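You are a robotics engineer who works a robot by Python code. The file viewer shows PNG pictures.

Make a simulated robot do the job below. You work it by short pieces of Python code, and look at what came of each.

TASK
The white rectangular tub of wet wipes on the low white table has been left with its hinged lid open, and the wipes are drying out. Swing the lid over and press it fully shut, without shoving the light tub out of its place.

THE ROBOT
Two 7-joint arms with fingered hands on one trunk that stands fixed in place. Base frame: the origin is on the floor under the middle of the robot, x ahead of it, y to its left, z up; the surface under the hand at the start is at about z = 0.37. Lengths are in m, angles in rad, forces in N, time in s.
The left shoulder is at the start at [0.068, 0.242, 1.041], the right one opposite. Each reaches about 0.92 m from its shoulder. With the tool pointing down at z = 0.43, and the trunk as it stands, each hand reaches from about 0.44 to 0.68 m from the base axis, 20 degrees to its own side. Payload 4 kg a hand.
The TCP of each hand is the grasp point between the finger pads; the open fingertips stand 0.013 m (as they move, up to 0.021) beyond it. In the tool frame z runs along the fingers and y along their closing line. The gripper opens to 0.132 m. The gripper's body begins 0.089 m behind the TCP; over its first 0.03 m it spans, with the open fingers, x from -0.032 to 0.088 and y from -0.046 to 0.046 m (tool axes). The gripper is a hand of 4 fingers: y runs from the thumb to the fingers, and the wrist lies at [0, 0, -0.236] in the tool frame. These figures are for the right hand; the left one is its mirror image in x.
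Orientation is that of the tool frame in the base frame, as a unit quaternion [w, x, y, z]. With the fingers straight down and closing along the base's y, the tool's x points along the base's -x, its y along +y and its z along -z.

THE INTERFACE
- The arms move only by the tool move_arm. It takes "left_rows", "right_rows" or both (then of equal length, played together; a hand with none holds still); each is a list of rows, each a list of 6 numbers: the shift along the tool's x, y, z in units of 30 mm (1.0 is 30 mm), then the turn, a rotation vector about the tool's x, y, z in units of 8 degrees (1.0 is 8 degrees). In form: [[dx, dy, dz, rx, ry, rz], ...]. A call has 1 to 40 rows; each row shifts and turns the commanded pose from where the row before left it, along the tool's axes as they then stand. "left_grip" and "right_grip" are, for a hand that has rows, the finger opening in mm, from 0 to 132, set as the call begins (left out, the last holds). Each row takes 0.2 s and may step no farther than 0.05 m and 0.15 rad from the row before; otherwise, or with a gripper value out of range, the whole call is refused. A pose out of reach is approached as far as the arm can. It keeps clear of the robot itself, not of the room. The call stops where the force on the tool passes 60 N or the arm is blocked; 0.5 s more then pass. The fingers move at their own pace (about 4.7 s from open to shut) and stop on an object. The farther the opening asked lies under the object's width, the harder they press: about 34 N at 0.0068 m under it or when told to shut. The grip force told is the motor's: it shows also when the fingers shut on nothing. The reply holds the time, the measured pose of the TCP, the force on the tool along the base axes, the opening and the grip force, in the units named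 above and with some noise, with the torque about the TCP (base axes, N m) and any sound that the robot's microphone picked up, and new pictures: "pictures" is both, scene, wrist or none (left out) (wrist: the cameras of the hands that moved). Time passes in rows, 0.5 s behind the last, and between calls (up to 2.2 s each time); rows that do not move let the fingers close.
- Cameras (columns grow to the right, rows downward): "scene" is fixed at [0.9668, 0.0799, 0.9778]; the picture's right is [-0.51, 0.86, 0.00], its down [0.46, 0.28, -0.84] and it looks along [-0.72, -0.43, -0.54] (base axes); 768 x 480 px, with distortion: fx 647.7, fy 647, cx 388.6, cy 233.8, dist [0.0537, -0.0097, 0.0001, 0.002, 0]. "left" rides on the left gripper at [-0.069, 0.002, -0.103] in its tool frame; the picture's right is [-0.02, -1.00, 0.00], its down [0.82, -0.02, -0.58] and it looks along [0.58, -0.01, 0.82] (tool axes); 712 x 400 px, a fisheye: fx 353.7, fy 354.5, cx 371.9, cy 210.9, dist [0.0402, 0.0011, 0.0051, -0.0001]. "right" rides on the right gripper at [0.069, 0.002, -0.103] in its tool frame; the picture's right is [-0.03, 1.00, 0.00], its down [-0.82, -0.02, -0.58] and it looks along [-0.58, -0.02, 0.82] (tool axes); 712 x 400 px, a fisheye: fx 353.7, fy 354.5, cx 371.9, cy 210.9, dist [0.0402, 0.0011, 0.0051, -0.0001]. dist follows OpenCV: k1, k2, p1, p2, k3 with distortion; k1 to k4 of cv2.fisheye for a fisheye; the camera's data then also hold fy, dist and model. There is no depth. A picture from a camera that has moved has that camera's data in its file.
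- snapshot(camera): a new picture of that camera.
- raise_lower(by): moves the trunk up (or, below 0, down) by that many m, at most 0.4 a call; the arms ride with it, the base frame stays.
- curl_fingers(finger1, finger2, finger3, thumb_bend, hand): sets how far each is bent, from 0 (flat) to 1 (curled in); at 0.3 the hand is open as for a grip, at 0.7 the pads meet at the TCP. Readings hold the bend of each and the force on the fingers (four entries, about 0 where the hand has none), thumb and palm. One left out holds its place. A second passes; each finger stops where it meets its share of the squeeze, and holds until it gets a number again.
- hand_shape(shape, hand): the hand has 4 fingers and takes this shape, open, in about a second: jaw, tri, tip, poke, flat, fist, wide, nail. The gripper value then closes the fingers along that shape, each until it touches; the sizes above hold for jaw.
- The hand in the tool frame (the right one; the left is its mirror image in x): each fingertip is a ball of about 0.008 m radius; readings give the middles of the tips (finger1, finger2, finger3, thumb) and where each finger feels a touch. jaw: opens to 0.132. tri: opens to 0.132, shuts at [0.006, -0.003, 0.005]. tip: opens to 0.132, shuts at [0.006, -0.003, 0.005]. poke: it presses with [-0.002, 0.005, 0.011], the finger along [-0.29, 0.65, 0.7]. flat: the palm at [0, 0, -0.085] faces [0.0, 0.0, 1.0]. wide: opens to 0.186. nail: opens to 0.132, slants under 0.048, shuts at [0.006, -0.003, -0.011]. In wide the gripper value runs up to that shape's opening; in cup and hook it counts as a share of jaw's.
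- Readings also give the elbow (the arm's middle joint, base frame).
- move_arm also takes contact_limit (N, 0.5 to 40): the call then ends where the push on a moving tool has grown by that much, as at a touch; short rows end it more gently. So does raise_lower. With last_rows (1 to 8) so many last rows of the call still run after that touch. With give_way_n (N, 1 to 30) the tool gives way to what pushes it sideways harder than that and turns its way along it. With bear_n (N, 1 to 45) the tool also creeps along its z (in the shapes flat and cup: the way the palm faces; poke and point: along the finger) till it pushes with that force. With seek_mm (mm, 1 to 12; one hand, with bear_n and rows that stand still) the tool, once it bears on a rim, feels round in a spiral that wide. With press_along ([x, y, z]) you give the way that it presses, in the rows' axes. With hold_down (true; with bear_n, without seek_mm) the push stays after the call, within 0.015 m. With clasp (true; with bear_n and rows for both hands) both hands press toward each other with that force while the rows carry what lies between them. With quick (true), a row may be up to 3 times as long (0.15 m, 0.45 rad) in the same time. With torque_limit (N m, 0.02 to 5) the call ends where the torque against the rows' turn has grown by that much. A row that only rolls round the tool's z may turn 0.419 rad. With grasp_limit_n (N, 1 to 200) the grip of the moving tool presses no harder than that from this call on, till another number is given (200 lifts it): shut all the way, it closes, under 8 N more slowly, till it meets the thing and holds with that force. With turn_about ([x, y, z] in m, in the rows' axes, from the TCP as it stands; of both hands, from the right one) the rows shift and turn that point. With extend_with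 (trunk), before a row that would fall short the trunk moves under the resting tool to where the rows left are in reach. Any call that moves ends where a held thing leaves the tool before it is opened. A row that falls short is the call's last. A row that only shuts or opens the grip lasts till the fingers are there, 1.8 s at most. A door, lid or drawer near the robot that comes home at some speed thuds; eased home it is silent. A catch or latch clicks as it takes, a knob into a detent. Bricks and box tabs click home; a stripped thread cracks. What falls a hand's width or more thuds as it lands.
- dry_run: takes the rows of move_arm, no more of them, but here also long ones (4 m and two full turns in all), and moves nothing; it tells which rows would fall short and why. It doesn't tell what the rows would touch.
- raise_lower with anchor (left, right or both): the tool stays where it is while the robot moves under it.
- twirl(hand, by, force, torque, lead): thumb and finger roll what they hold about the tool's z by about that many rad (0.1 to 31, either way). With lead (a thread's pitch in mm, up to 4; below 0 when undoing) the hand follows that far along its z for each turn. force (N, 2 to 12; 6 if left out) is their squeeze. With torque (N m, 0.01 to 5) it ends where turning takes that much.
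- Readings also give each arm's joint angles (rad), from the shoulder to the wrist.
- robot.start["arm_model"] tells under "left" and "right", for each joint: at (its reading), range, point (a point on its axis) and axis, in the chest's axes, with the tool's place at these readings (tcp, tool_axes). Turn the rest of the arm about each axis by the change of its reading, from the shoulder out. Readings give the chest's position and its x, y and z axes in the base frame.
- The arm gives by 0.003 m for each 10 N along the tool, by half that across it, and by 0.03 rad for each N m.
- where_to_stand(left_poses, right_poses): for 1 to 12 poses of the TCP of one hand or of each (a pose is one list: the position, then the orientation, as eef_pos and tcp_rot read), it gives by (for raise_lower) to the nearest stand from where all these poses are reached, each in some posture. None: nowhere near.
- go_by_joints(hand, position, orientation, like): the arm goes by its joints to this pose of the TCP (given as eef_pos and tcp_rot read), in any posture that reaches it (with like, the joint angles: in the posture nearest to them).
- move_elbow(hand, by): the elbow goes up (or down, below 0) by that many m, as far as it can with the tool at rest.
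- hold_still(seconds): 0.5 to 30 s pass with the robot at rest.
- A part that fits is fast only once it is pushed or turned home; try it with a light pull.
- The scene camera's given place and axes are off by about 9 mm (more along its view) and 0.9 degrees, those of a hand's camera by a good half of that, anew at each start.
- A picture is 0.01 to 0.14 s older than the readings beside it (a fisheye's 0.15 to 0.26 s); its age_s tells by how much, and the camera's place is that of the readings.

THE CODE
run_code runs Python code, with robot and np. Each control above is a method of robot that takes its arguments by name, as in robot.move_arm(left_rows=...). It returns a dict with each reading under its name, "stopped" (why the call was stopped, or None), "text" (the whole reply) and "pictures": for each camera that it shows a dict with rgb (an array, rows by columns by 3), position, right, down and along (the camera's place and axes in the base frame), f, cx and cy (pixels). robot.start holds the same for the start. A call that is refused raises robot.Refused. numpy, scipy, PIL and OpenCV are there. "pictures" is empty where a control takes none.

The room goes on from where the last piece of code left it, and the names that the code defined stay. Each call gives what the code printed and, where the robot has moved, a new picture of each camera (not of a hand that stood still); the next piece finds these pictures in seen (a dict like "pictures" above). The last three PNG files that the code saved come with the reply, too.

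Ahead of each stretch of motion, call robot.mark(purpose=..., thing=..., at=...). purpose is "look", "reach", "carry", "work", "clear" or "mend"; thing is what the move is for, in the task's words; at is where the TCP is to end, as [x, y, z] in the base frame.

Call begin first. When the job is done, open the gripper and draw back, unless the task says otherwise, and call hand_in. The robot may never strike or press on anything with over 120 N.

Request:
begin()

```text
The code runs in /workdir/runs/start0.
clock: 0.0
left_eef_pos: [0.3971, -0.0309, 0.6901]
left_tcp_rot: [-0.001, -0.001, 1.0, 0.0]
left_contact_force: [0.3, -1.3, -0.5]
left_wrist_torque: [-0.02, 0.01, 0.0]
left_width: 0.132
left_finger_force: 0.1
left_shape: jaw
left_bend: [0.3, 0.3, 0.3, 0.3]
left_finger forces: [0.0, 0.0, 0.0, 0.1, 0.1, 0.1]
left_fingertips: [[-0.0176, 0.0735, 0.0054], [0.0179, 0.0744, 0.0051], [0.018, -0.0742, 0.0053], [-0.0178, -0.0743, 0.0055]]
left_joint angles: [0.997, 0.148, -1.141, 1.915, 0.888, -2.011, 3.009]
left_elbow: [0.3342, 0.2677, 0.8062]
right_eef_pos: [0.4027, -0.4207, 0.6277]
right_tcp_rot: [-0.001, -0.001, 1.0, 0.0]
right_contact_force: [0.1, 0.1, -0.3]
right_wrist_torque: [0.03, 0.01, 0.02]
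right_width: 0.132
right_finger_force: 0.1
right_shape: jaw
right_bend: [0.3, 0.3, 0.3, 0.3]
right_finger forces: [0.1, 0.0, 0.1, 0.0, 0.0, 0.0]
right_fingertips: [[0.0185, 0.0739, 0.0046], [-0.0182, 0.0737, 0.0056], [-0.019, -0.0742, 0.0054], [0.0183, -0.0741, 0.0042]]
right_joint angles: [0.354, 1.239, -0.487, 2.007, 1.141, -1.447, -0.998]
right_elbow: [0.1145, -0.573, 0.919]
trunk travel left (down, up): [-0.27, 0.485]
chest position: [0.0485, -0.0, 1.0434]
chest axes: [[0.9828, 0.0004, -0.1849], [-0.0004, 1.0, 0.0001], [0.1849, 0.0, 0.9828]]
at 0 s; pictures: scene, right, left
```

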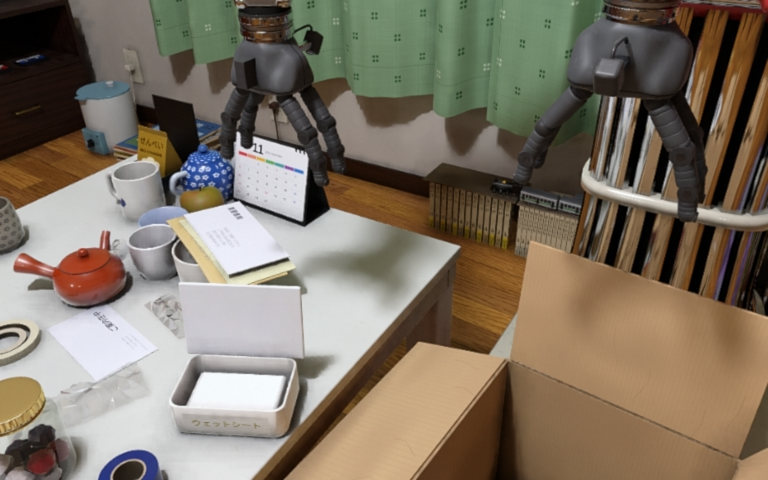

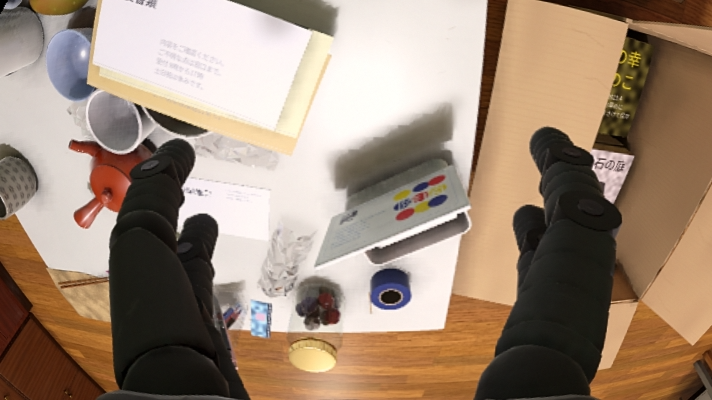

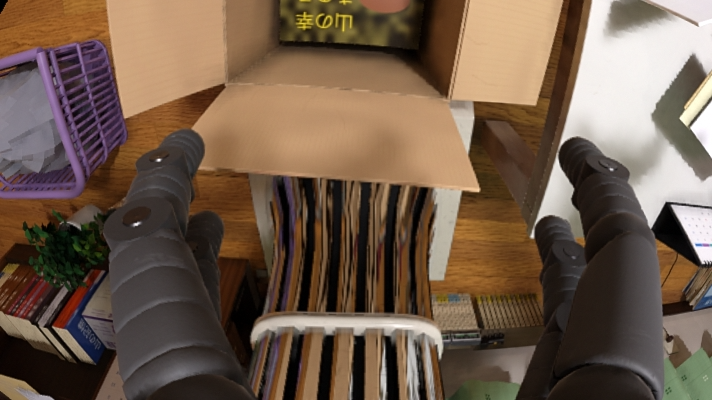

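```python
import cv2, numpy as np
from PIL import Image
S=robot.start
print(S.keys())
for k,p in S['pictures'].items():
    print(k,{a:b for a,b in p.items() if a!='rgb'})
print(S['arm_model'])
def crop(p,box,s,name):
    im=Image.fromarray(p['rgb'] if isinstance(p,dict) else p).crop(box)
    im=im.resize((im.width*s,im.height*s),Image.BICUBIC); im.save(name)
crop(S['pictures']['scene'],(150,260,330,460),5,'a.png')
crop(S['pictures']['right'],(300,130,500,290),5,'b.png')
```

```text
dict_keys(['stopped', 'text', 'clock', 'left_eef_pos', 'left_tcp_rot', 'left_contact_force', 'left_wrist_torque', 'left_width', 'left_finger_force', 'left_shape', 'left_bend', 'left_finger forces', 'left_fingertips', 'left_joint angles', 'left_elbow', 'right_eef_pos', 'right_tcp_rot', 'right_contact_force', 'right_wrist_torque', 'right_width', 'right_finger_force', 'right_shape', 'right_bend', 'right_finger forces', 'right_fingertips', 'right_joint angles', 'right_elbow', 'trunk travel left (down, up)', 'chest position', 'chest axes', 'pictures', 'arm_model'])
scene {'position': array([0.9668, 0.0799, 0.9778]), 'right': array([-0.5147,  0.8574,  0.    ]), 'down': array([ 0.4649,  0.279 , -0.8403]), 'along': array([-0.7204, -0.4325, -0.5422]), 'f': 647.7, 'cx': 388.6, 'cy': 233.8, 'fy': 647.0, 'dist': array([ 0.0537, -0.0097,  0.0001,  0.002 ,  0.    ]), 'model': 'radial', 'age_s': 0.032}
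right {'position': array([ 0.3329, -0.4192,  0.7303]), 'right': array([2.420e-02, 9.997e-01, 2.000e-04]), 'down': array([ 0.8169, -0.0199,  0.5764]), 'along': array([ 0.5762, -0.0137, -0.8171]), 'f': 353.7, 'cx': 371.9, 'cy': 210.9, 'fy': 354.5, 'dist': array([ 0.0402,  0.0011,  0.0051, -0.0001]), 'model': 'fisheye', 'age_s': 0.2}
left {'position': array([ 0.4665, -0.0285,  0.794 ]), 'right': array([ 0.0269, -0.9996, -0.0013]), 'down': array([-0.8151, -0.0227,  0.5789]), 'along': array([-0.5787, -0.0145, -0.8154]), 'f': 353.7, 'cx': 371.9, 'cy': 210.9, 'fy': 354.5, 'dist': array([ 0.0402,  0.0011,  0.0051, -0.0001]), 'model': 'fisheye', 'age_s': 0.205}
{'left': {'at': [0.99623, 0.14853, -1.14214, 1.91375, 0.88837, -2.01114, 3.00947], 'range': [[-1.15192, 2.96706], [-0.40143, 2.56563], [-2.56563, 2.56563], [0.03491, 2.51327], [-2.86234, 2.86234], [-2.00713, 2.00713], [-3.00197, 3.00197]], 'point': [[0.0189, 0.1705, 0.0014], [0.0189, 0.2425, 0.0014], [0.107, 0.2581, -0.0556], [0.323, 0.267, -0.1799], [0.3548, 0.1683, -0.1466], [0.3636, -0.0308, -0.0489], [0.3737, -0.0307, -0.1029]], 'axis': [[0.0, -1.0, 0.0001], [0.5427, 0.0, 0.8399], [-0.8307, -0.1479, 0.5367], [-0.442, -0.4111, -0.7973], [-0.0395, 0.8969, -0.4405], [-0.9742, -0.1326, -0.1826], [-0.1841, -0.0006, 0.9829]], 'slides': [False, False, False, False, False, False, False], 'tcp': [0.4071, -0.0306, -0.2812], 'tool_axes': [[-0.9829, -0.0009, -0.1841], [-0.001, 1.0, 0.0004], [0.1841, 0.0006, -0.9829]]}, 'right': {'at': [0.3543, 1.23849, -0.48712, 2.00765, 1.14145, -1.4467, -0.99815], 'range': [[-1.15192, 2.96706], [-0.40143, 2.56563], [-2.56563, 2.56563], [0.03491, 2.51327], [-2.86234, 2.86234], [-2.00713, 2.00713], [-3.00197, 3.00197]], 'point': [[0.0189, -0.1704, 0.0014], [0.0189, -0.2423, 0.0014], [0.0309, -0.3426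, -0.0311], [0.0893, -0.5719, -0.1101], [0.1932, -0.5401, -0.1167], [0.3801, -0.4206, -0.1096], [0.3903, -0.4206, -0.1637]], 'axis': [[0.0, -1.0, 0.0001], [-0.9376, 0.0, -0.3478], [0.1135, -0.9453, -0.3059], [0.1484, -0.2883, 0.946], [0.8421, 0.5383, 0.032], [0.5332, -0.84, 0.1004], [0.1845, -0.0004, -0.9828]], 'slides': [False, False, False, False, False, False, False], 'tcp': [0.4237, -0.4207, -0.3419], 'tool_axes': [[-0.9828, -0.0008, -0.1845], [-0.0007, 1.0, -0.0005], [0.1845, -0.0004, -0.9828]]}}
at 0 s; pictures: a.png, b.png
```

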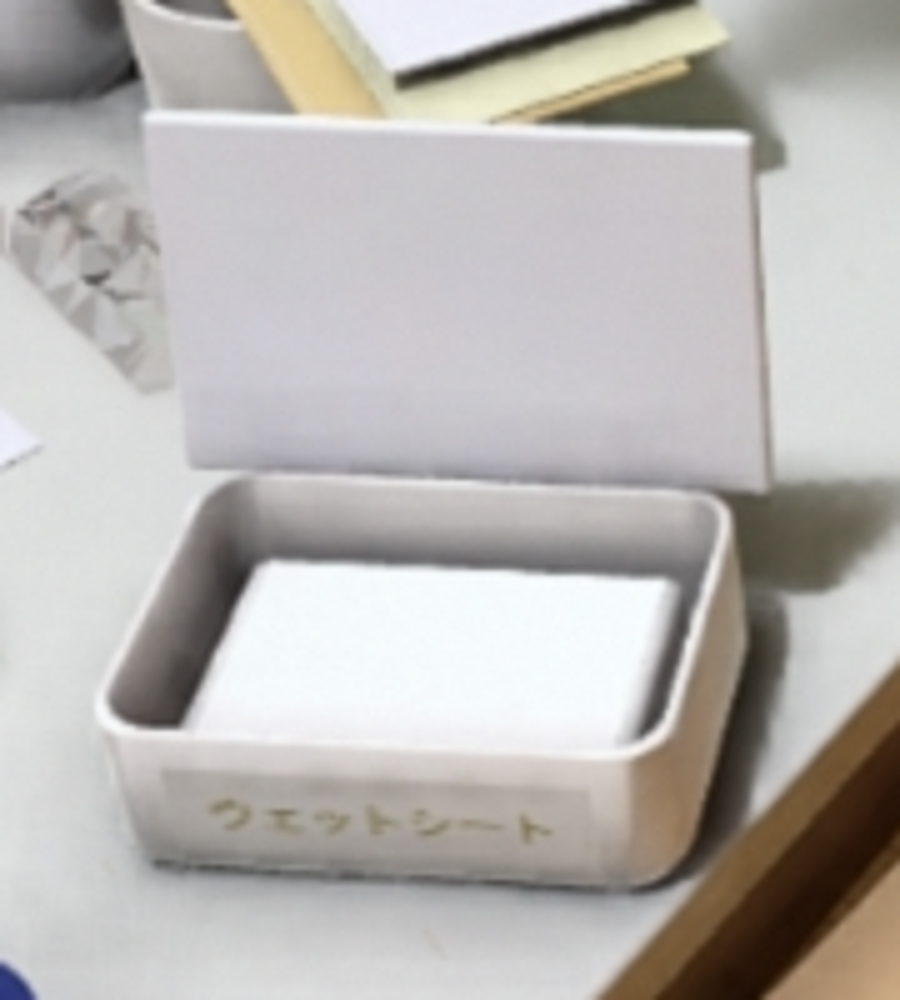

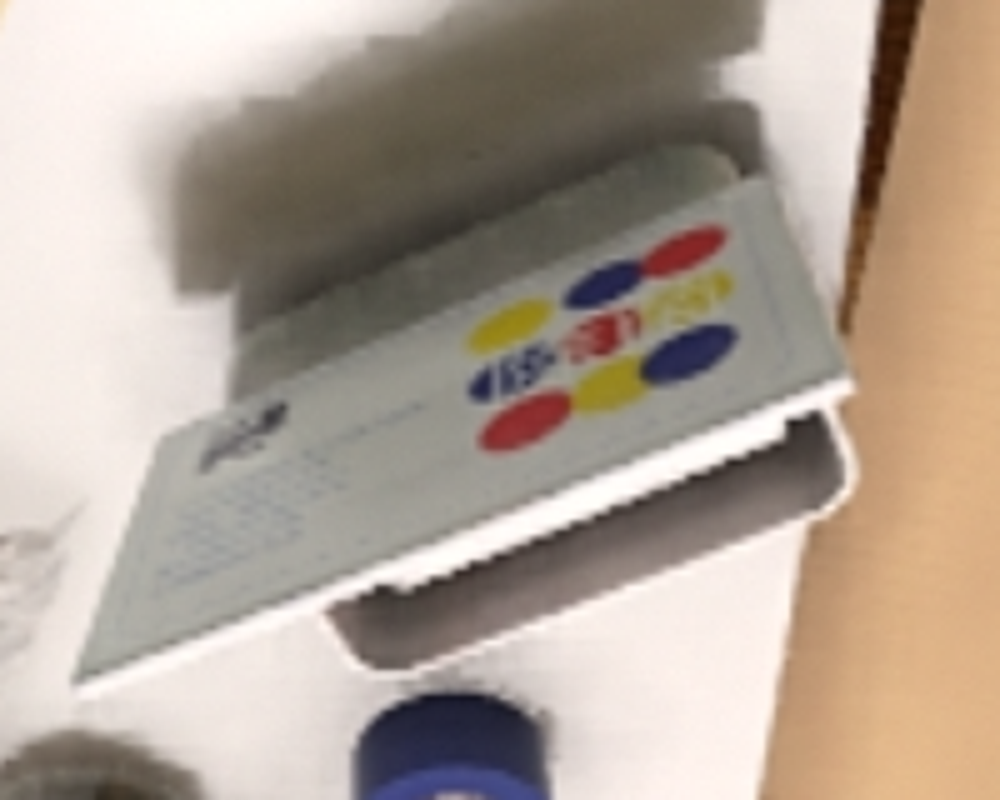

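```python
from scipy.spatial.transform import Rotation as Rot
def Kof(p): return np.array([[p['f'],0,p['cx']],[0,p['fy'],p['cy']],[0,0,1.]])
def Rof(p): return np.array([p['right'],p['down'],p['along']]).T
def ray(p,uv):
    a=np.array(uv,float).reshape(1,1,2)
    if p['model']=='fisheye': n=cv2.fisheye.undistortPoints(a,Kof(p),np.array(p['dist'],float))
    else: n=cv2.undistortPoints(a,Kof(p),np.array(p['dist'],float))
    d=Rof(p)@np.array([*n.ravel(),1]); return np.array(p['position']),d/np.linalg.norm(d)
def proj(p,X):
    X=np.atleast_2d(X); c=((X-p['position'])@Rof(p)).reshape(-1,1,3)
    if p['model']=='fisheye': u,_=cv2.fisheye.projectPoints(c,np.zeros(3),np.zeros(3),Kof(p),np.array(p['dist'],float))
    else: u,_=cv2.projectPoints(c,np.zeros(3),np.zeros(3),Kof(p),np.array(p['dist'],float))
    return u.reshape(-1,2)
def tri(*rs):
    A=np.zeros((3,3));b=np.zeros(3)
    for o,d in rs:
        M=np.eye(3)-np.outer(d,d);A+=M;b+=M@o
    X=np.linalg.solve(A,b)
    return X,[np.linalg.norm(np.cross(X-o,d)) for o,d in rs]
def onz(p,uv,z):
    o,d=ray(p,uv); return o+d*(z-o[2])/d[2]
ps,pr,pl=[S['pictures'][k] for k in('scene','right','left')]
sa=lambda u,v:(150+(u+.5)/5-.5,260+(v+.5)/5-.5)
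sb=lambda u,v:(300+(u+.5)/5-.5,130+(v+.5)/5-.5)
pairs={'top-':(sa(147,115),sb(75,688)),'top+':(sa(750,133),sb(853,385)),'bot-':(sa(190,466),sb(162,437)),'bot+':(sa(774,490),sb(765,175)),
'rimfront-':(sa(105,725),sb(368,672)),'rimfront+':(sa(655,752),sb(853,495))}
np.set_printoptions(precision=4,suppress=True)
for k,(a,b) in pairs.items(): print(k,*tri(ray(ps,a),ray(pr,b)))
print('tape',tri(ray(ps,(129,468)),ray(pr,(391,296))))
print('jar',tri(ray(ps,(12,399)),ray(pr,(312,357))))
print('paper corner',tri(ray(ps,(157,348)),ray(pr,(270,190))))
print('table corner',tri(ray(ps,(461,246)),ray(pl,(531,236))))
for uv in [sa(160,865),sa(640,885)]: print(onz(ps,uv,.37))
Image.fromarray(ps['rgb']).resize((1536,960),Image.BICUBIC).save('a.png')
Image.fromarray(pr['rgb']).resize((1424,800),Image.BICUBIC).save('b.png')
```

```text
top- [ 0.5543 -0.4728  0.4978] [np.float64(0.0051940035054386866), np.float64(0.005194003505438625)]
top+ [ 0.4896 -0.339   0.4995] [np.float64(0.005709114387225649), np.float64(0.005709114387225708)]
bot- [ 0.5704 -0.4663  0.3976] [np.float64(0.006190610211009252), np.float64(0.006190610211008952)]
bot+ [ 0.5042 -0.3312  0.398 ] [np.float64(0.0071224705423621314), np.float64(0.007122470542362123)]
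rimfront- [ 0.6442 -0.4192  0.3989] [np.float64(0.007333654896046439), np.float64(0.007333654896046313)]
rimfront+ [ 0.589  -0.3009  0.4012] [np.float64(0.007365225900606996), np.float64(0.007365225900606965)]
tape (array([ 0.7224, -0.397 ,  0.3874]), [np.float64(0.004881468276833839), np.float64(0.00488146827683377)])
jar (array([ 0.7571, -0.5076,  0.4673]), [np.float64(0.006244917442641106), np.float64(0.006244917442641305)])
paper corner (array([ 0.5564, -0.5483,  0.3567]), [np.float64(0.006303732319612227), np.float64(0.006303732319612066)])
table corner (array([ 0.1325, -0.286 ,  0.3775]), [np.float64(0.00801809266619796), np.float64(0.008018092666198094)])
[ 0.6503 -0.3919  0.37  ]
[ 0.5981 -0.2919  0.37  ]
at 0 s; pictures: a.png, b.png
```

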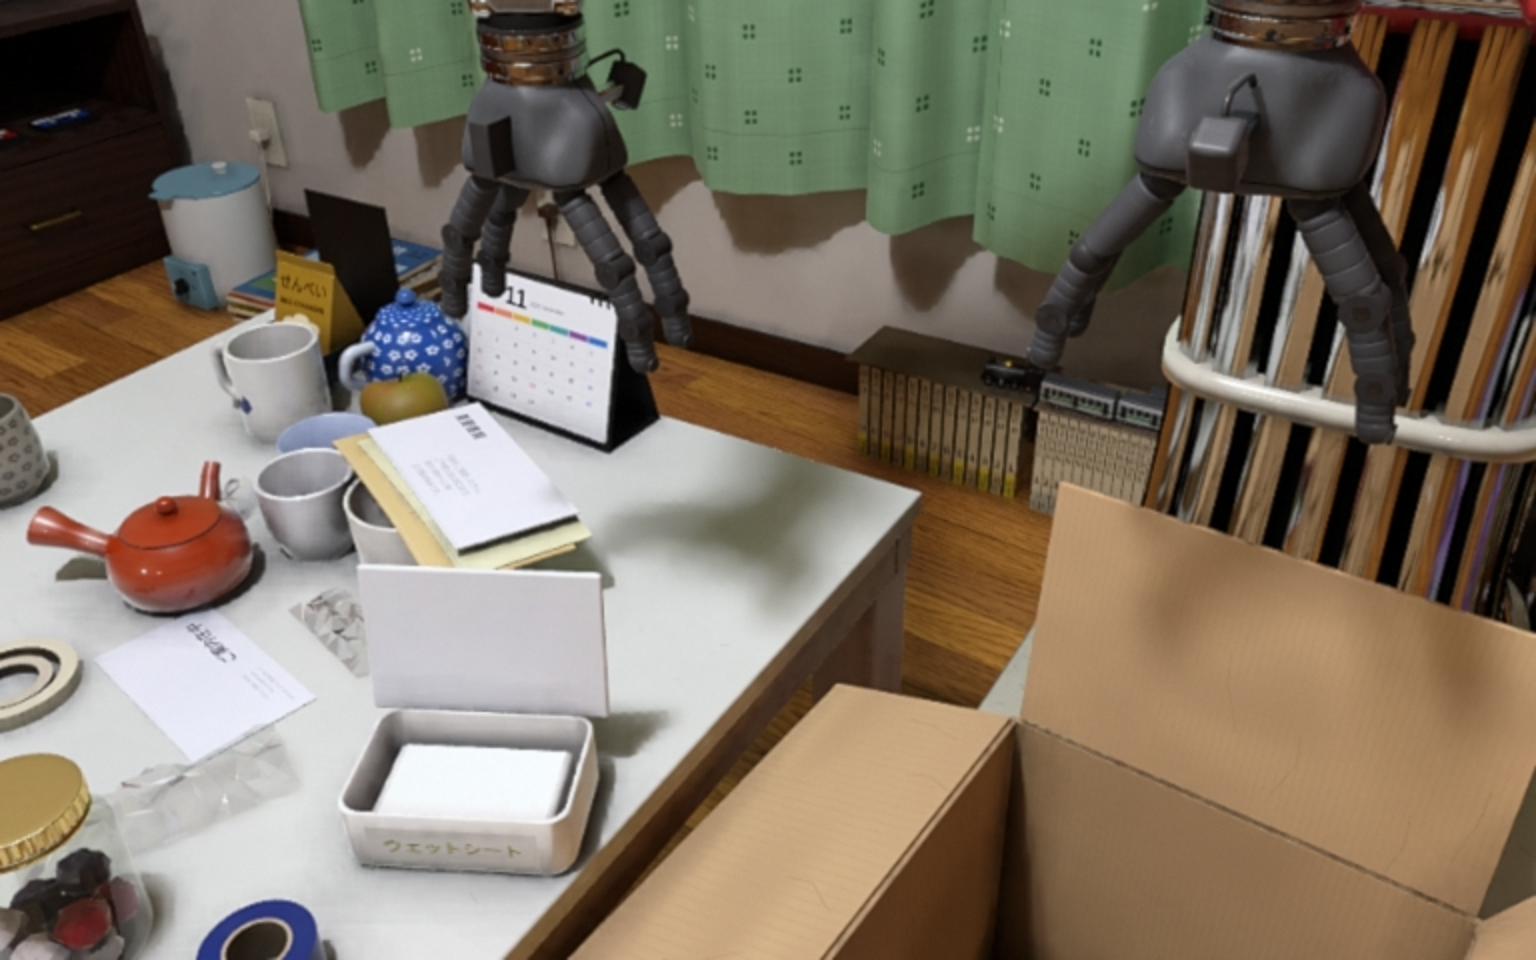

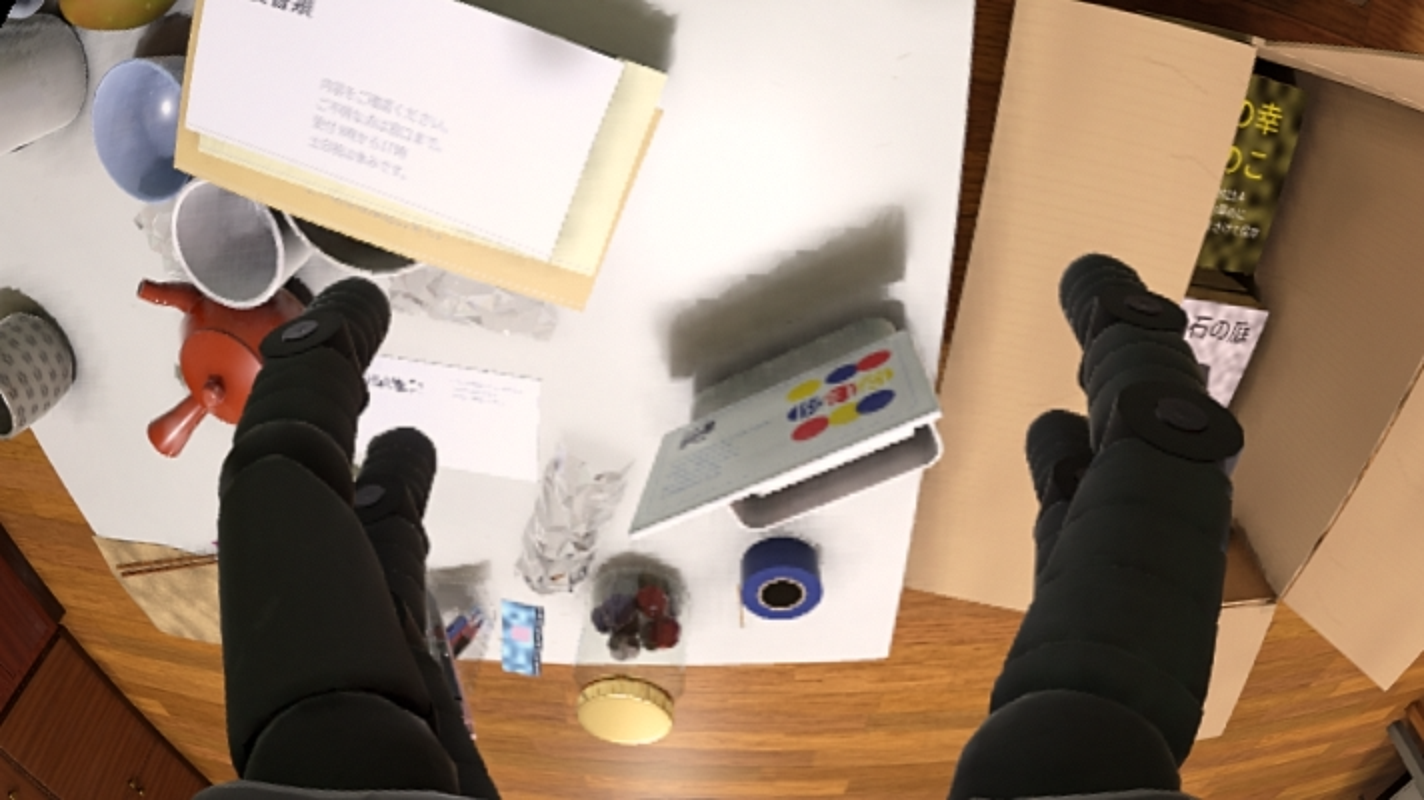

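```python
from PIL import ImageDraw
def Rq(q): return Rot.from_quat([q[1],q[2],q[3],q[0]]).as_matrix()
def tips(r,h): return np.array(r[h+'_eef_pos'])+np.array(r[h+'_fingertips'])@Rq(r[h+'_tcp_rot']).T
def avg(cam,n=6):
    L=[robot.snapshot(camera=cam) for i in range(n)]
    p=dict(L[0]['pictures'][cam]); p['rgb']=np.mean([l['pictures'][cam]['rgb'] for l in L],0).astype(np.uint8); return p
ps=avg('scene');pr=avg('right');pl=avg('left')
def view(p,box,s,name,pts=None,rad=None,lines=None,gamma=1):
    a=(255*(p['rgb']/255.)**gamma).astype(np.uint8)
    im=Image.fromarray(a).crop(box); im=im.resize((im.width*s,im.height*s),Image.BICUBIC); d=ImageDraw.Draw(im)
    T=lambda uv:(np.array(uv)-box[:2]+.5)*s-.5
    if pts is not None:
        for X in pts:
            u=T(proj(p,X)[0]); r=3 if rad is None else rad*p['f']/np.linalg.norm(X-p['position'])*s
            d.ellipse([u[0]-r,u[1]-r,u[0]+r,u[1]+r],outline=(255,0,0))
    if lines is not None:
        for A,B in lines:
            u=T(proj(p,np.linspace(A,B,12))); d.line([tuple(x) for x in u],fill=(255,0,0))
    im.save(name)
view(ps,(200,110,370,200),6,'a.png',tips(S,'right'),.008,gamma=.7)
view(ps,(495,140,725,235),5,'b.png',tips(S,'left'),.008,gamma=.7)
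view(pr,(100,100,640,280),3,'c.png',tips(S,'right'),.008,gamma=.6)
print(proj(ps,tips(S,'right')),proj(ps,tips(S,'left')),proj(pr,tips(S,'right')))
```

```text
[[334.9786 159.0644]
 [317.2144 171.6234]
 [223.257  144.3197]
 [242.8541 133.1883]] [[677.4748 210.0204]
 [686.4525 192.8262]
 [529.8859 156.6833]
 [516.606  170.8364]] [[572.8398 152.2266]
 [548.1582 229.7562]
 [200.1519 238.7327]
 [171.427  162.6879]]
at 0 s; pictures: a.png, b.png, c.png
```

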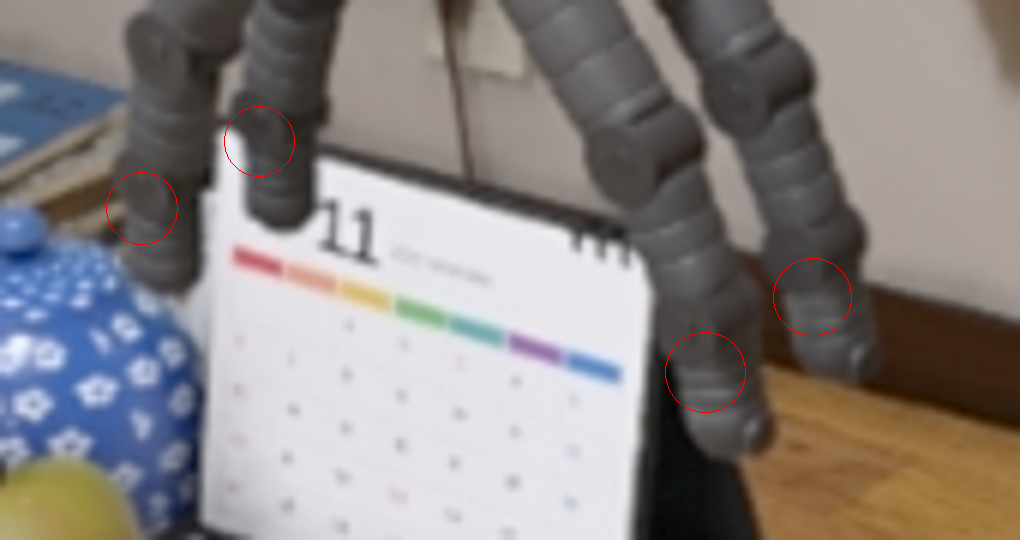

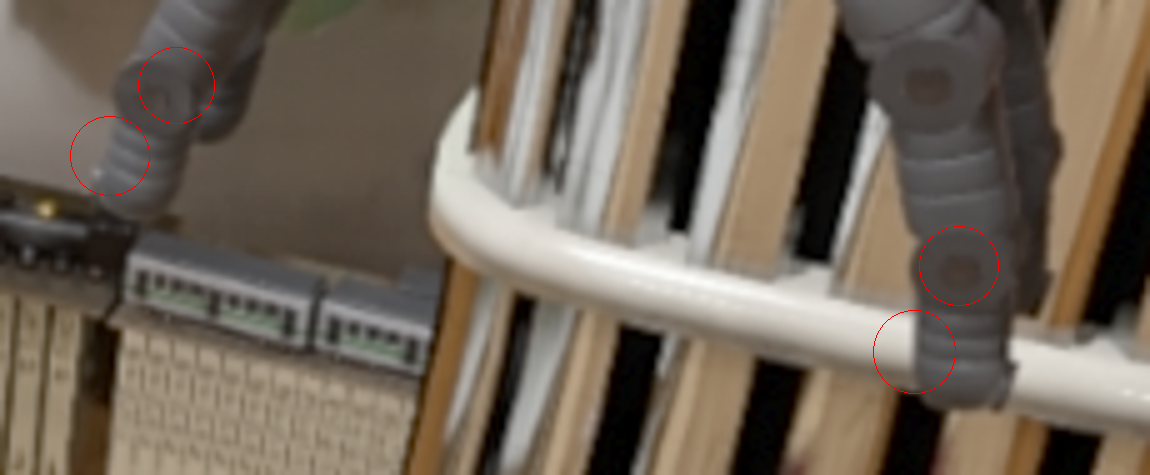

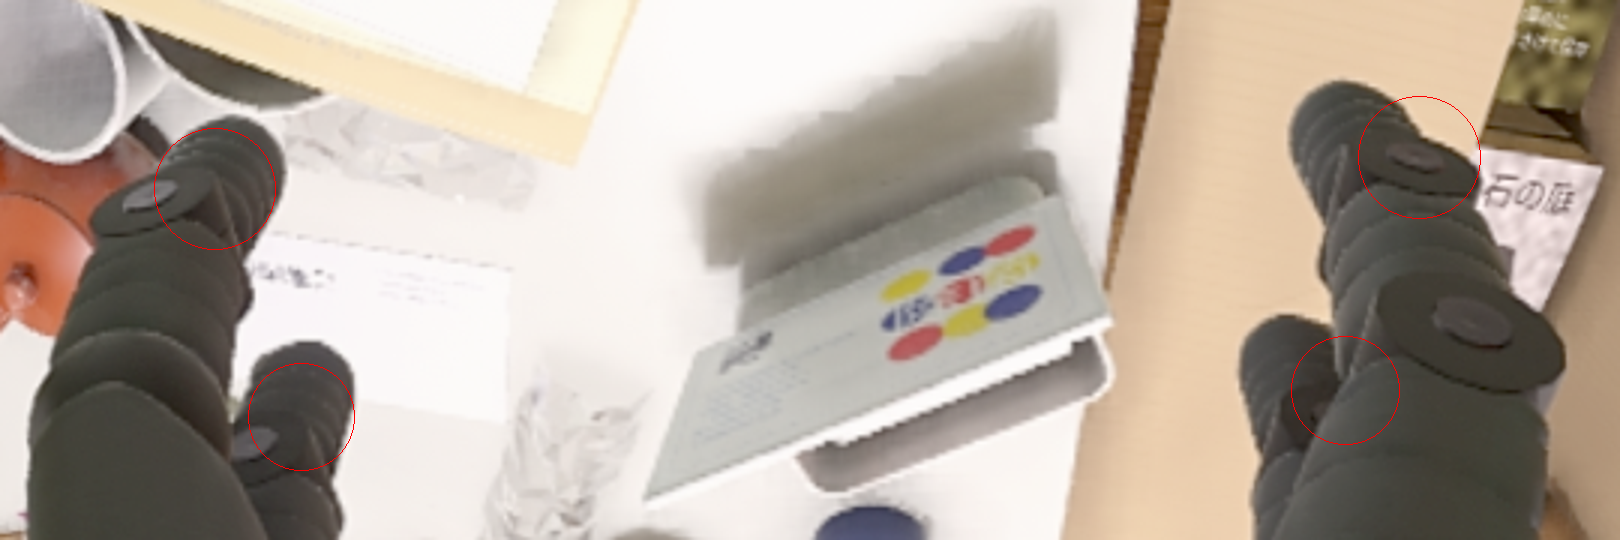

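```python
view(ps,(165,275,315,365),9,'a.png',gamma=1.6)
view(ps,(160,345,310,445),9,'b.png',gamma=1.6)
view(pr,(305,145,485,275),8,'c.png',gamma=2.2)
```

```text
at 0 s; pictures: a.png, b.png, c.png
```

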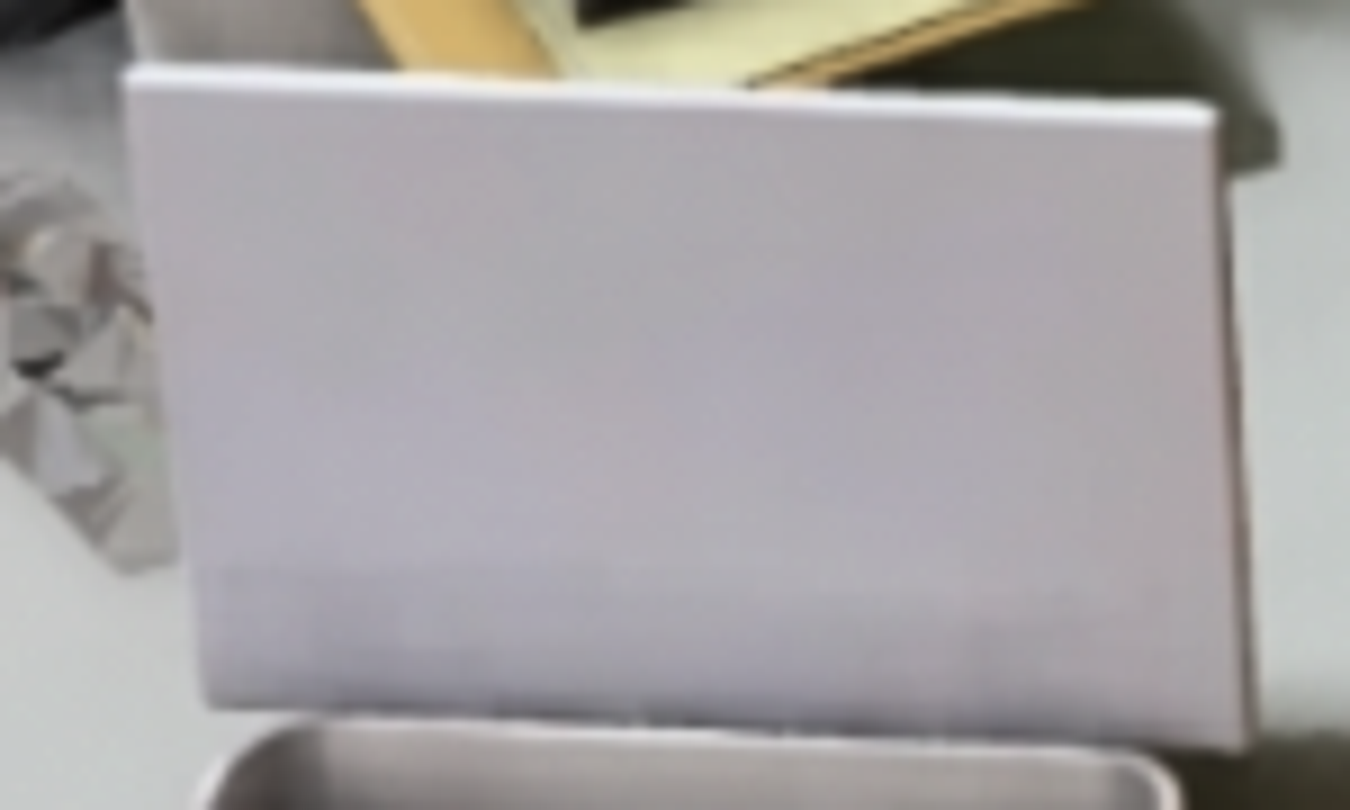

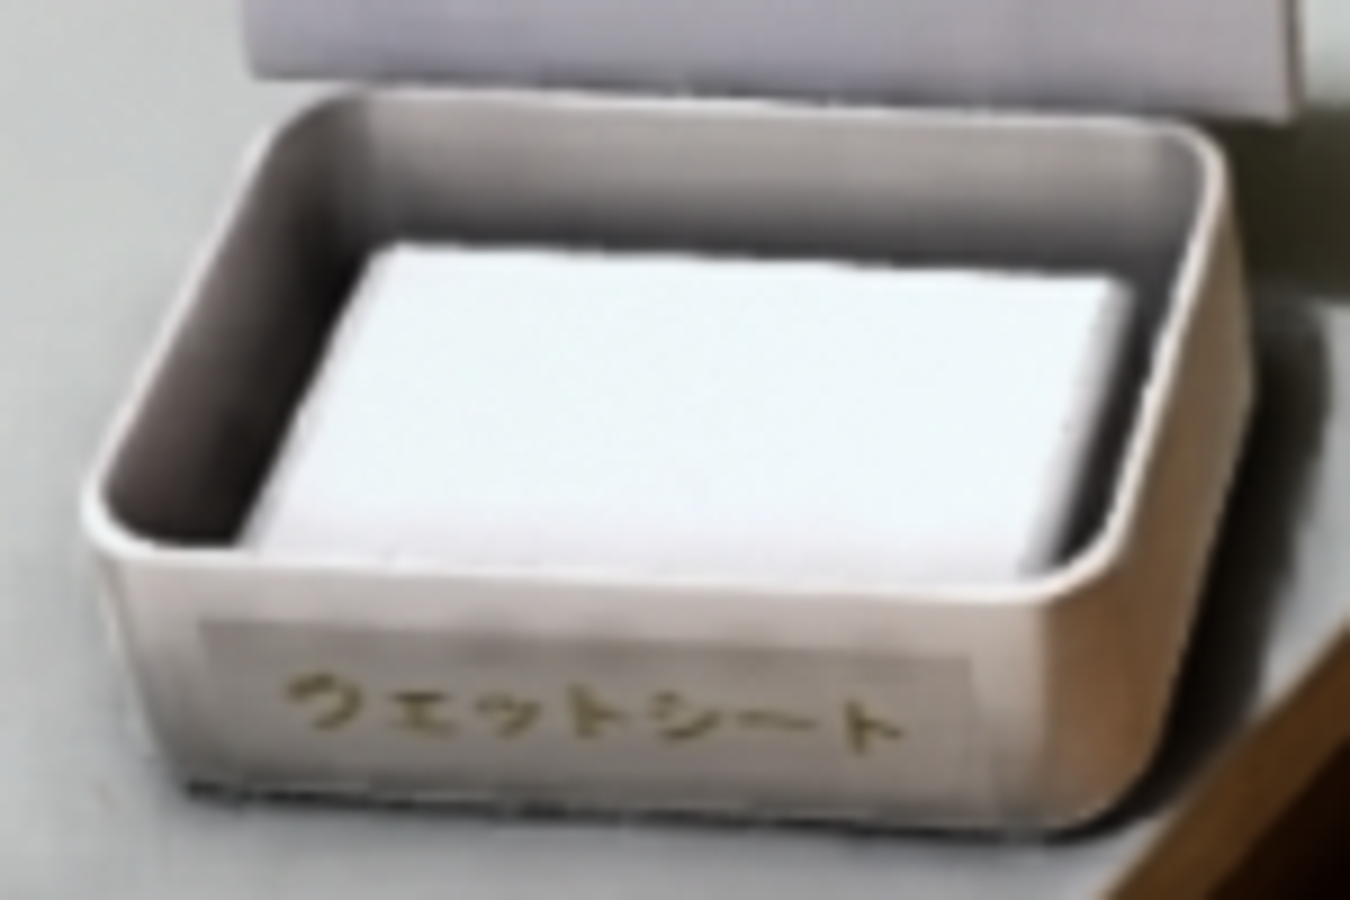

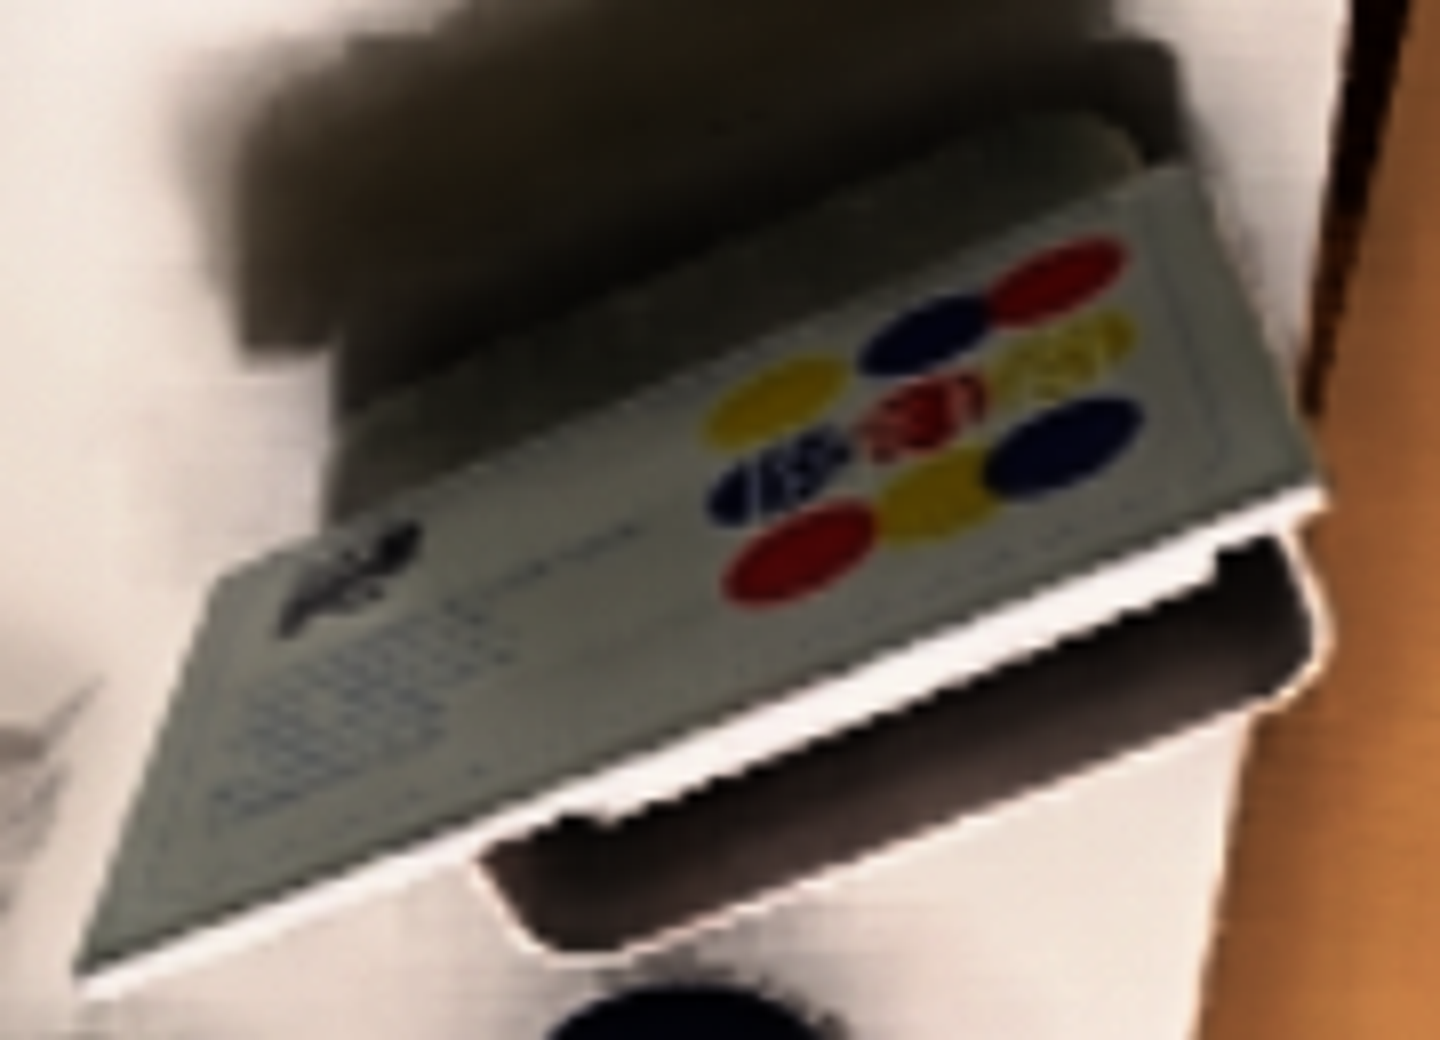

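```python
from scipy.optimize import least_squares
def un(box,s): return lambda u,v:np.array([box[0]+(u+.5)/s-.5,box[1]+(v+.5)/s-.5])
A_=un((165,275),9);B_=un((160,345),9);C_=un((305,145),8)
t1=un((200,110),6);t2=un((495,140),5);t3=un((100,100),3); h2=un((0,0),2)
def corr(p,c):
    q=dict(p);R=Rof(p); q['position']=np.array(p['position'])+R@c[:3]; R2=R@Rot.from_rotvec(c[3:]).as_matrix()
    q['right'],q['down'],q['along']=R2.T; return q
tipS_r=[t1(836,345),t1(730,420),t1(162,256),t1(279,196)]
tipS_l={0:t2(963,367),3:t2(140,180),2:t2(208,105),1:t2(1008,282)}
tipR=[t3(1345,135),t3(1290,365),t3(303,392),t3(229,172)]
def frame(m):
    x,y,z,yaw=m[:4]; f=np.array([np.cos(yaw),np.sin(yaw),0]); l=np.array([-np.sin(yaw),np.cos(yaw),0]); return np.array([x,y,z]),f,l
Z=np.array([0,0,1.])
def lidpt(m,r,s,t,ang=None):
    H,f,l=frame(m); a=m[4] if ang is None else ang
    return H+l*s+r*(np.cos(a)*f+np.sin(a)*Z)+t*(-np.sin(a)*f+np.cos(a)*Z)
def linedist(p,uv,A,B):
    o,d=ray(p,uv); n=np.cross(A-o,B-o); n/=np.linalg.norm(n); return n@d*p['f']
common=[(h2(258,938),h2(781,593),None),(h2(315,699),h2(541,380),'t'),(h2(191,763),h2(536,482),'t'),(h2(333,441),h2(175,165),None),(h2(368,430),h2(187,128),None),(h2(458,550),h2(553,261),None),(h2(578,514),h2(623,62),None),(h2(591,537),h2(667,73),None),(h2(166,506),h2(214,391),None)]
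def res(v):
    cs,cr,m=v[:6],v[6:12],v[12:]
    s=corr(ps,cs);r=corr(pr,cr)
    W,D,T,w,d0,d1,zt=m[5:12]
    H,f,l=frame(m)
    o=[*(cs/np.array([.005,.005,.009,.009,.009,.009])),*(cr/np.array([.003,.003,.005,.005,.005,.005]))]
    o+=list(((proj(s,tips(S,'right'))-tipS_r)/1.2).ravel())
    for k,u in tipS_l.items(): o+=list((proj(s,tips(S,'left')[k])[0]-u)/1.5)
    o+=list(((proj(r,tips(S,'right'))-tipR)/4).ravel())
    for X,u in [(lidpt(m,D,-W/2,0),A_(125,84)),(lidpt(m,D,W/2,0),A_(1212,127)),(lidpt(m,D,-W/2,T),A_(130,64)),(lidpt(m,D,W/2,T),A_(1218,104)),(lidpt(m,0,-W/2,0),A_(203,706)),(lidpt(m,0,W/2,0),A_(1245,751))]:
        o+=list((proj(s,X)[0]-u)/.6)
    for X,u in [(lidpt(m,D,-W/2,T),C_(72,978)),(lidpt(m,D,W/2,T),C_(1322,481)),(lidpt(m,D,-W/2,0),C_(82,1002)),(lidpt(m,D,W/2,0),C_(1330,505)),(lidpt(m,0,-W/2,T),C_(217,578)),(lidpt(m,0,W/2,T),C_(1186,157))]:
        o+=list((proj(r,X)[0]-u)/.8)
    c=lambda a,b,z=0:H+f*a+l*b+Z*z
    for p,u,A,B in [(s,B_(200,562),c(d1,-1),c(d1,1)),(s,B_(1000,602),c(d1,-1),c(d1,1)),(s,B_(250,150),c(0,-w/2),c(1,-w/2)),(s,B_(98,460),c(0,-w/2),c(1,-w/2)),(s,B_(1222,190),c(0,w/2),c(1,w/2)),(s,B_(1128,520),c(0,w/2),c(1,w/2)),
        (s,B_(420,85),c(d0,-1),c(d0,1)),(s,B_(1120,115),c(d0,-1),c(d0,1)),
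        (r,C_(660,955),c(d1,-1),c(d1,1)),(r,C_(1270,709),c(d1,-1),c(d1,1)),(r,C_(490,905),c(0,-w/2),c(1,-w/2)),(r,C_(1315,580),c(0,w/2),c(1,w/2)),
        (s,B_(230,788),c(d1,-1,zt-H[2]),c(d1,1,zt-H[2])),(s,B_(1000,828),c(d1,-1,zt-H[2]),c(d1,1,zt-H[2]))]:
        o.append(linedist(p,u,A,B)/.7)
    for a,b,t in common:
        X,e=tri(ray(s,a),ray(r,b)); o+=list((proj(s,X)[0]-a)/1.)+list((proj(r,X)[0]-b)/1.)
        if t: o.append((X[2]-zt-.0005)/.002)
    o.append((zt-.37)/.004)
    return np.array(o)
v0=np.r_[np.zeros(12),.537,-.399,.405,.45,1.75,.15,.1,.004,.14,.003,.1,.37]
sol=least_squares(res,v0,x_scale=.01); v=sol.x
print(sol.cost,v[:6],v[6:12],v[12:],np.degrees(v[15:17]),sep='\n'); print(np.sqrt(np.diag(np.linalg.inv(sol.jac.T@sol.jac))))
print(np.round(sol.fun,1))
cs,cr,m=v[:6],v[6:12],v[12:]
for a,b,t in common: print(tri(ray(corr(ps,cs),a),ray(corr(pr,cr),b)))
print('jar',tri(ray(corr(ps,cs),(12,399)),ray(corr(pr,cr),(312,357))))
print('box flap',tri(ray(corr(ps,cs),h2(836,685)),ray(corr(pr,cr),h2(1018,-10))),tri(ray(corr(ps,cs),h2(1012,719)),ray(corr(pr,cr),h2(1256,44))))
```

```text
15.29165223112082
[-0.0022  0.0021  0.0059  0.0141 -0.0054  0.0113]
[ 0.004   0.003  -0.0079  0.0007  0.0034  0.0007]
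[ 0.538  -0.3974  0.4148  0.4551  1.7412  0.1475  0.097   0.0039  0.135
  0.001   0.0887  0.3724]
[26.0741 99.7631]
[0.0029 0.0028 0.0019 0.0039 0.0036 0.0025 0.001  0.0009 0.0011 0.0038
 0.0034 0.0032 0.0012 0.001  0.0013 0.0044 0.0076 0.0006 0.0006 0.0006
 0.0008 0.0012 0.0009 0.0016]
[-0.4  0.4  0.7  1.6 -0.6  1.3  1.3  1.  -1.6  0.1  0.7  0.1  0.2 -0.4
  0.2 -0.2  0.3  0.9  0.3 -0.2 -0.   0.1  0.2  0.1 -0.1  0.6 -0.3 -0.1
  1.   0.6  0.3  0.2 -0.4  0.2 -0.9  0.3 -0.9 -0.8 -0.3 -0.8  0.3  0.5
 -0.2  1.  -0.1 -0.8 -0.  -0.3 -0.5 -0.2 -0.6 -0.7  0.7  0.1  0.2  0.6
 -0.1  0.5  0.4  0.3 -0.  -0.1  0.4 -0.1  0.3 -0.1  0.2 -0.2  1.5  0.
  0.6  0.5 -0.6 -0.8  0.6  0.2 -0.3  0.3  0.1  0.1 -0.1  0.1 -1.1  0.7
  0.4 -0.5  0.5 -0.6 -0.2 -0.1  0.2 -0.2 -0.2 -0.1  0.3 -0.3 -0.2 -0.
  0.2 -0.2  0.   0.  -0.   0.   0.1  0.  -0.1  0.1 -0.1 -0.   0.1 -0.1
  0.6]
(array([ 0.7194, -0.3969,  0.401 ]), [np.float64(0.0006430407481723965), np.float64(0.00064304074817251)])
(array([ 0.5547, -0.5463,  0.3706]), [np.float64(0.0002554203342489349), np.float64(0.0002554203342488403)])
(array([ 0.6369, -0.5663,  0.3717]), [np.float64(0.0010069362041914066), np.float64(0.001006936204191366)])
(array([ 0.3763, -0.704 ,  0.4372]), [np.float64(0.00025176533332925204), np.float64(0.0002517653333293169)])
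(array([ 0.3586, -0.6814,  0.4451]), [np.float64(0.0003962525772689663), np.float64(0.0003962525772689068)])
(array([ 0.4469, -0.5032,  0.444 ]), [np.float64(0.0002400779827278372), np.float64(0.00024007798272795064)])
(array([ 0.362 , -0.4644,  0.4376]), [np.float64(4.6242451422076405e-05), np.float64(4.624245142207792e-05)])
(array([ 0.3691, -0.4478,  0.4269]), [np.float64(0.00017120194625608198), np.float64(0.00017120194625621743)])
(array([ 0.5094, -0.7324,  0.4415]), [np.float64(0.0001548470452047472), np.float64(0.0001548470452050213)])
jar (array([ 0.7539, -0.5052,  0.4801]), [np.float64(0.0009087451850193144), np.float64(0.0009087451850194934)])
box flap (array([ 0.3297, -0.2637,  0.3353]), [np.float64(7.379932621699317e-05), np.float64(7.379932621707103e-05)]) (array([ 0.3375, -0.1274,  0.3725]), [np.float64(0.00027600306013726705), np.float64(0.00027600306013722564)])
at 0 s; pictures: none, as the robot has not moved
```

```python
H,f,l=frame(m); W,D,T,w,d0,d1,zt=m[5:12]
def Rtool(th):
    z=np.sin(th)*f-np.cos(th)*Z; y=l; return np.array([np.cross(y,z),y,z]).T
tipoff=np.array([-.018,0,.012])
def pose(ang,r,gap,th):
    R=Rtool(np.radians(th)); return lidpt(m,r,0,T+.008+gap,np.radians(ang))-R@tipoff,R
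def rows(P0,Ps):
    out=[];p,R=P0
    for q,Q in Ps:
        out.append([*(R.T@(q-p)/.03),*(Rot.from_matrix(R.T@Q).as_rotvec()/np.radians(8))]); p,R=q,Q
    return [[float(x) for x in r] for r in out]
def interp(P0,P1,ts):
    rv=Rot.from_matrix(P0[1].T@P1[1]).as_rotvec()
    return [(P0[0]+(P1[0]-P0[0])*t,P0[1]@Rot.from_rotvec(rv*t).as_matrix()) for t in ts]
ease=lambda n:(1-np.cos(np.pi*np.arange(1,n+1)/n))/2
cur=lambda r:(np.array(r['right_eef_pos']),Rq(r['right_tcp_rot']))
P0=cur(S); pre=pose(99.8,.087,.012,28)
reach=interp(P0,pre,ease(13))
arcp=lambda a,thend=0:pose(a,.075+.012*a/100,0,thend+(28-thend)*a/100)
for thend in(0,-4):
    arc=[arcp(a,thend) for a in np.linspace(100,0,21)]
    endp=(arc[-1][0]-Z*.012,arc[-1][1])
    print(pre[0],arc[-1][0])
    print(robot.dry_run(right_rows=rows(P0,reach+arc+[endp]))['text'])
def model_lines(ang=None):
    c=lambda a,b,z=0:H+f*a+l*b+Z*z
    q=[c(d0,-w/2),c(d0,w/2),c(d1,w/2),c(d1,-w/2)]
    L=[(q[i],q[(i+1)%4]) for i in range(4)]+[(c(d1,-w/2,zt-H[2]),c(d1,w/2,zt-H[2])),(c(d0,w/2,zt-H[2]),c(d1,w/2,zt-H[2]))]
    a=None if ang is None else np.radians(ang)
    q=[lidpt(m,0,-W/2,T,a),lidpt(m,0,W/2,T,a),lidpt(m,D,W/2,T,a),lidpt(m,D,-W/2,T,a)]
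    return L+[(q[i],q[(i+1)%4]) for i in range(4)]
view(corr(ps,cs),(140,100,400,460),3,'a.png',[p+R@tipoff for p,R in reach+arc],lines=model_lines())
```

```text
[ 0.4842 -0.4237  0.4986] [ 0.5892 -0.3723  0.4388]
every row is in reach
right fingertips at the last pose, as now bent (base frame): [[0.54, -0.314, 0.423], [0.573, -0.298, 0.423], [0.638, -0.431, 0.423], [0.605, -0.447, 0.423]]
[ 0.4842 -0.4237  0.4986] [ 0.59   -0.3719  0.44  ]
every row is in reach
right fingertips at the last pose, as now bent (base frame): [[0.541, -0.314, 0.425], [0.573, -0.298, 0.423], [0.638, -0.431, 0.423], [0.606, -0.447, 0.425]]
at 0 s; pictures: scene, a.png
```

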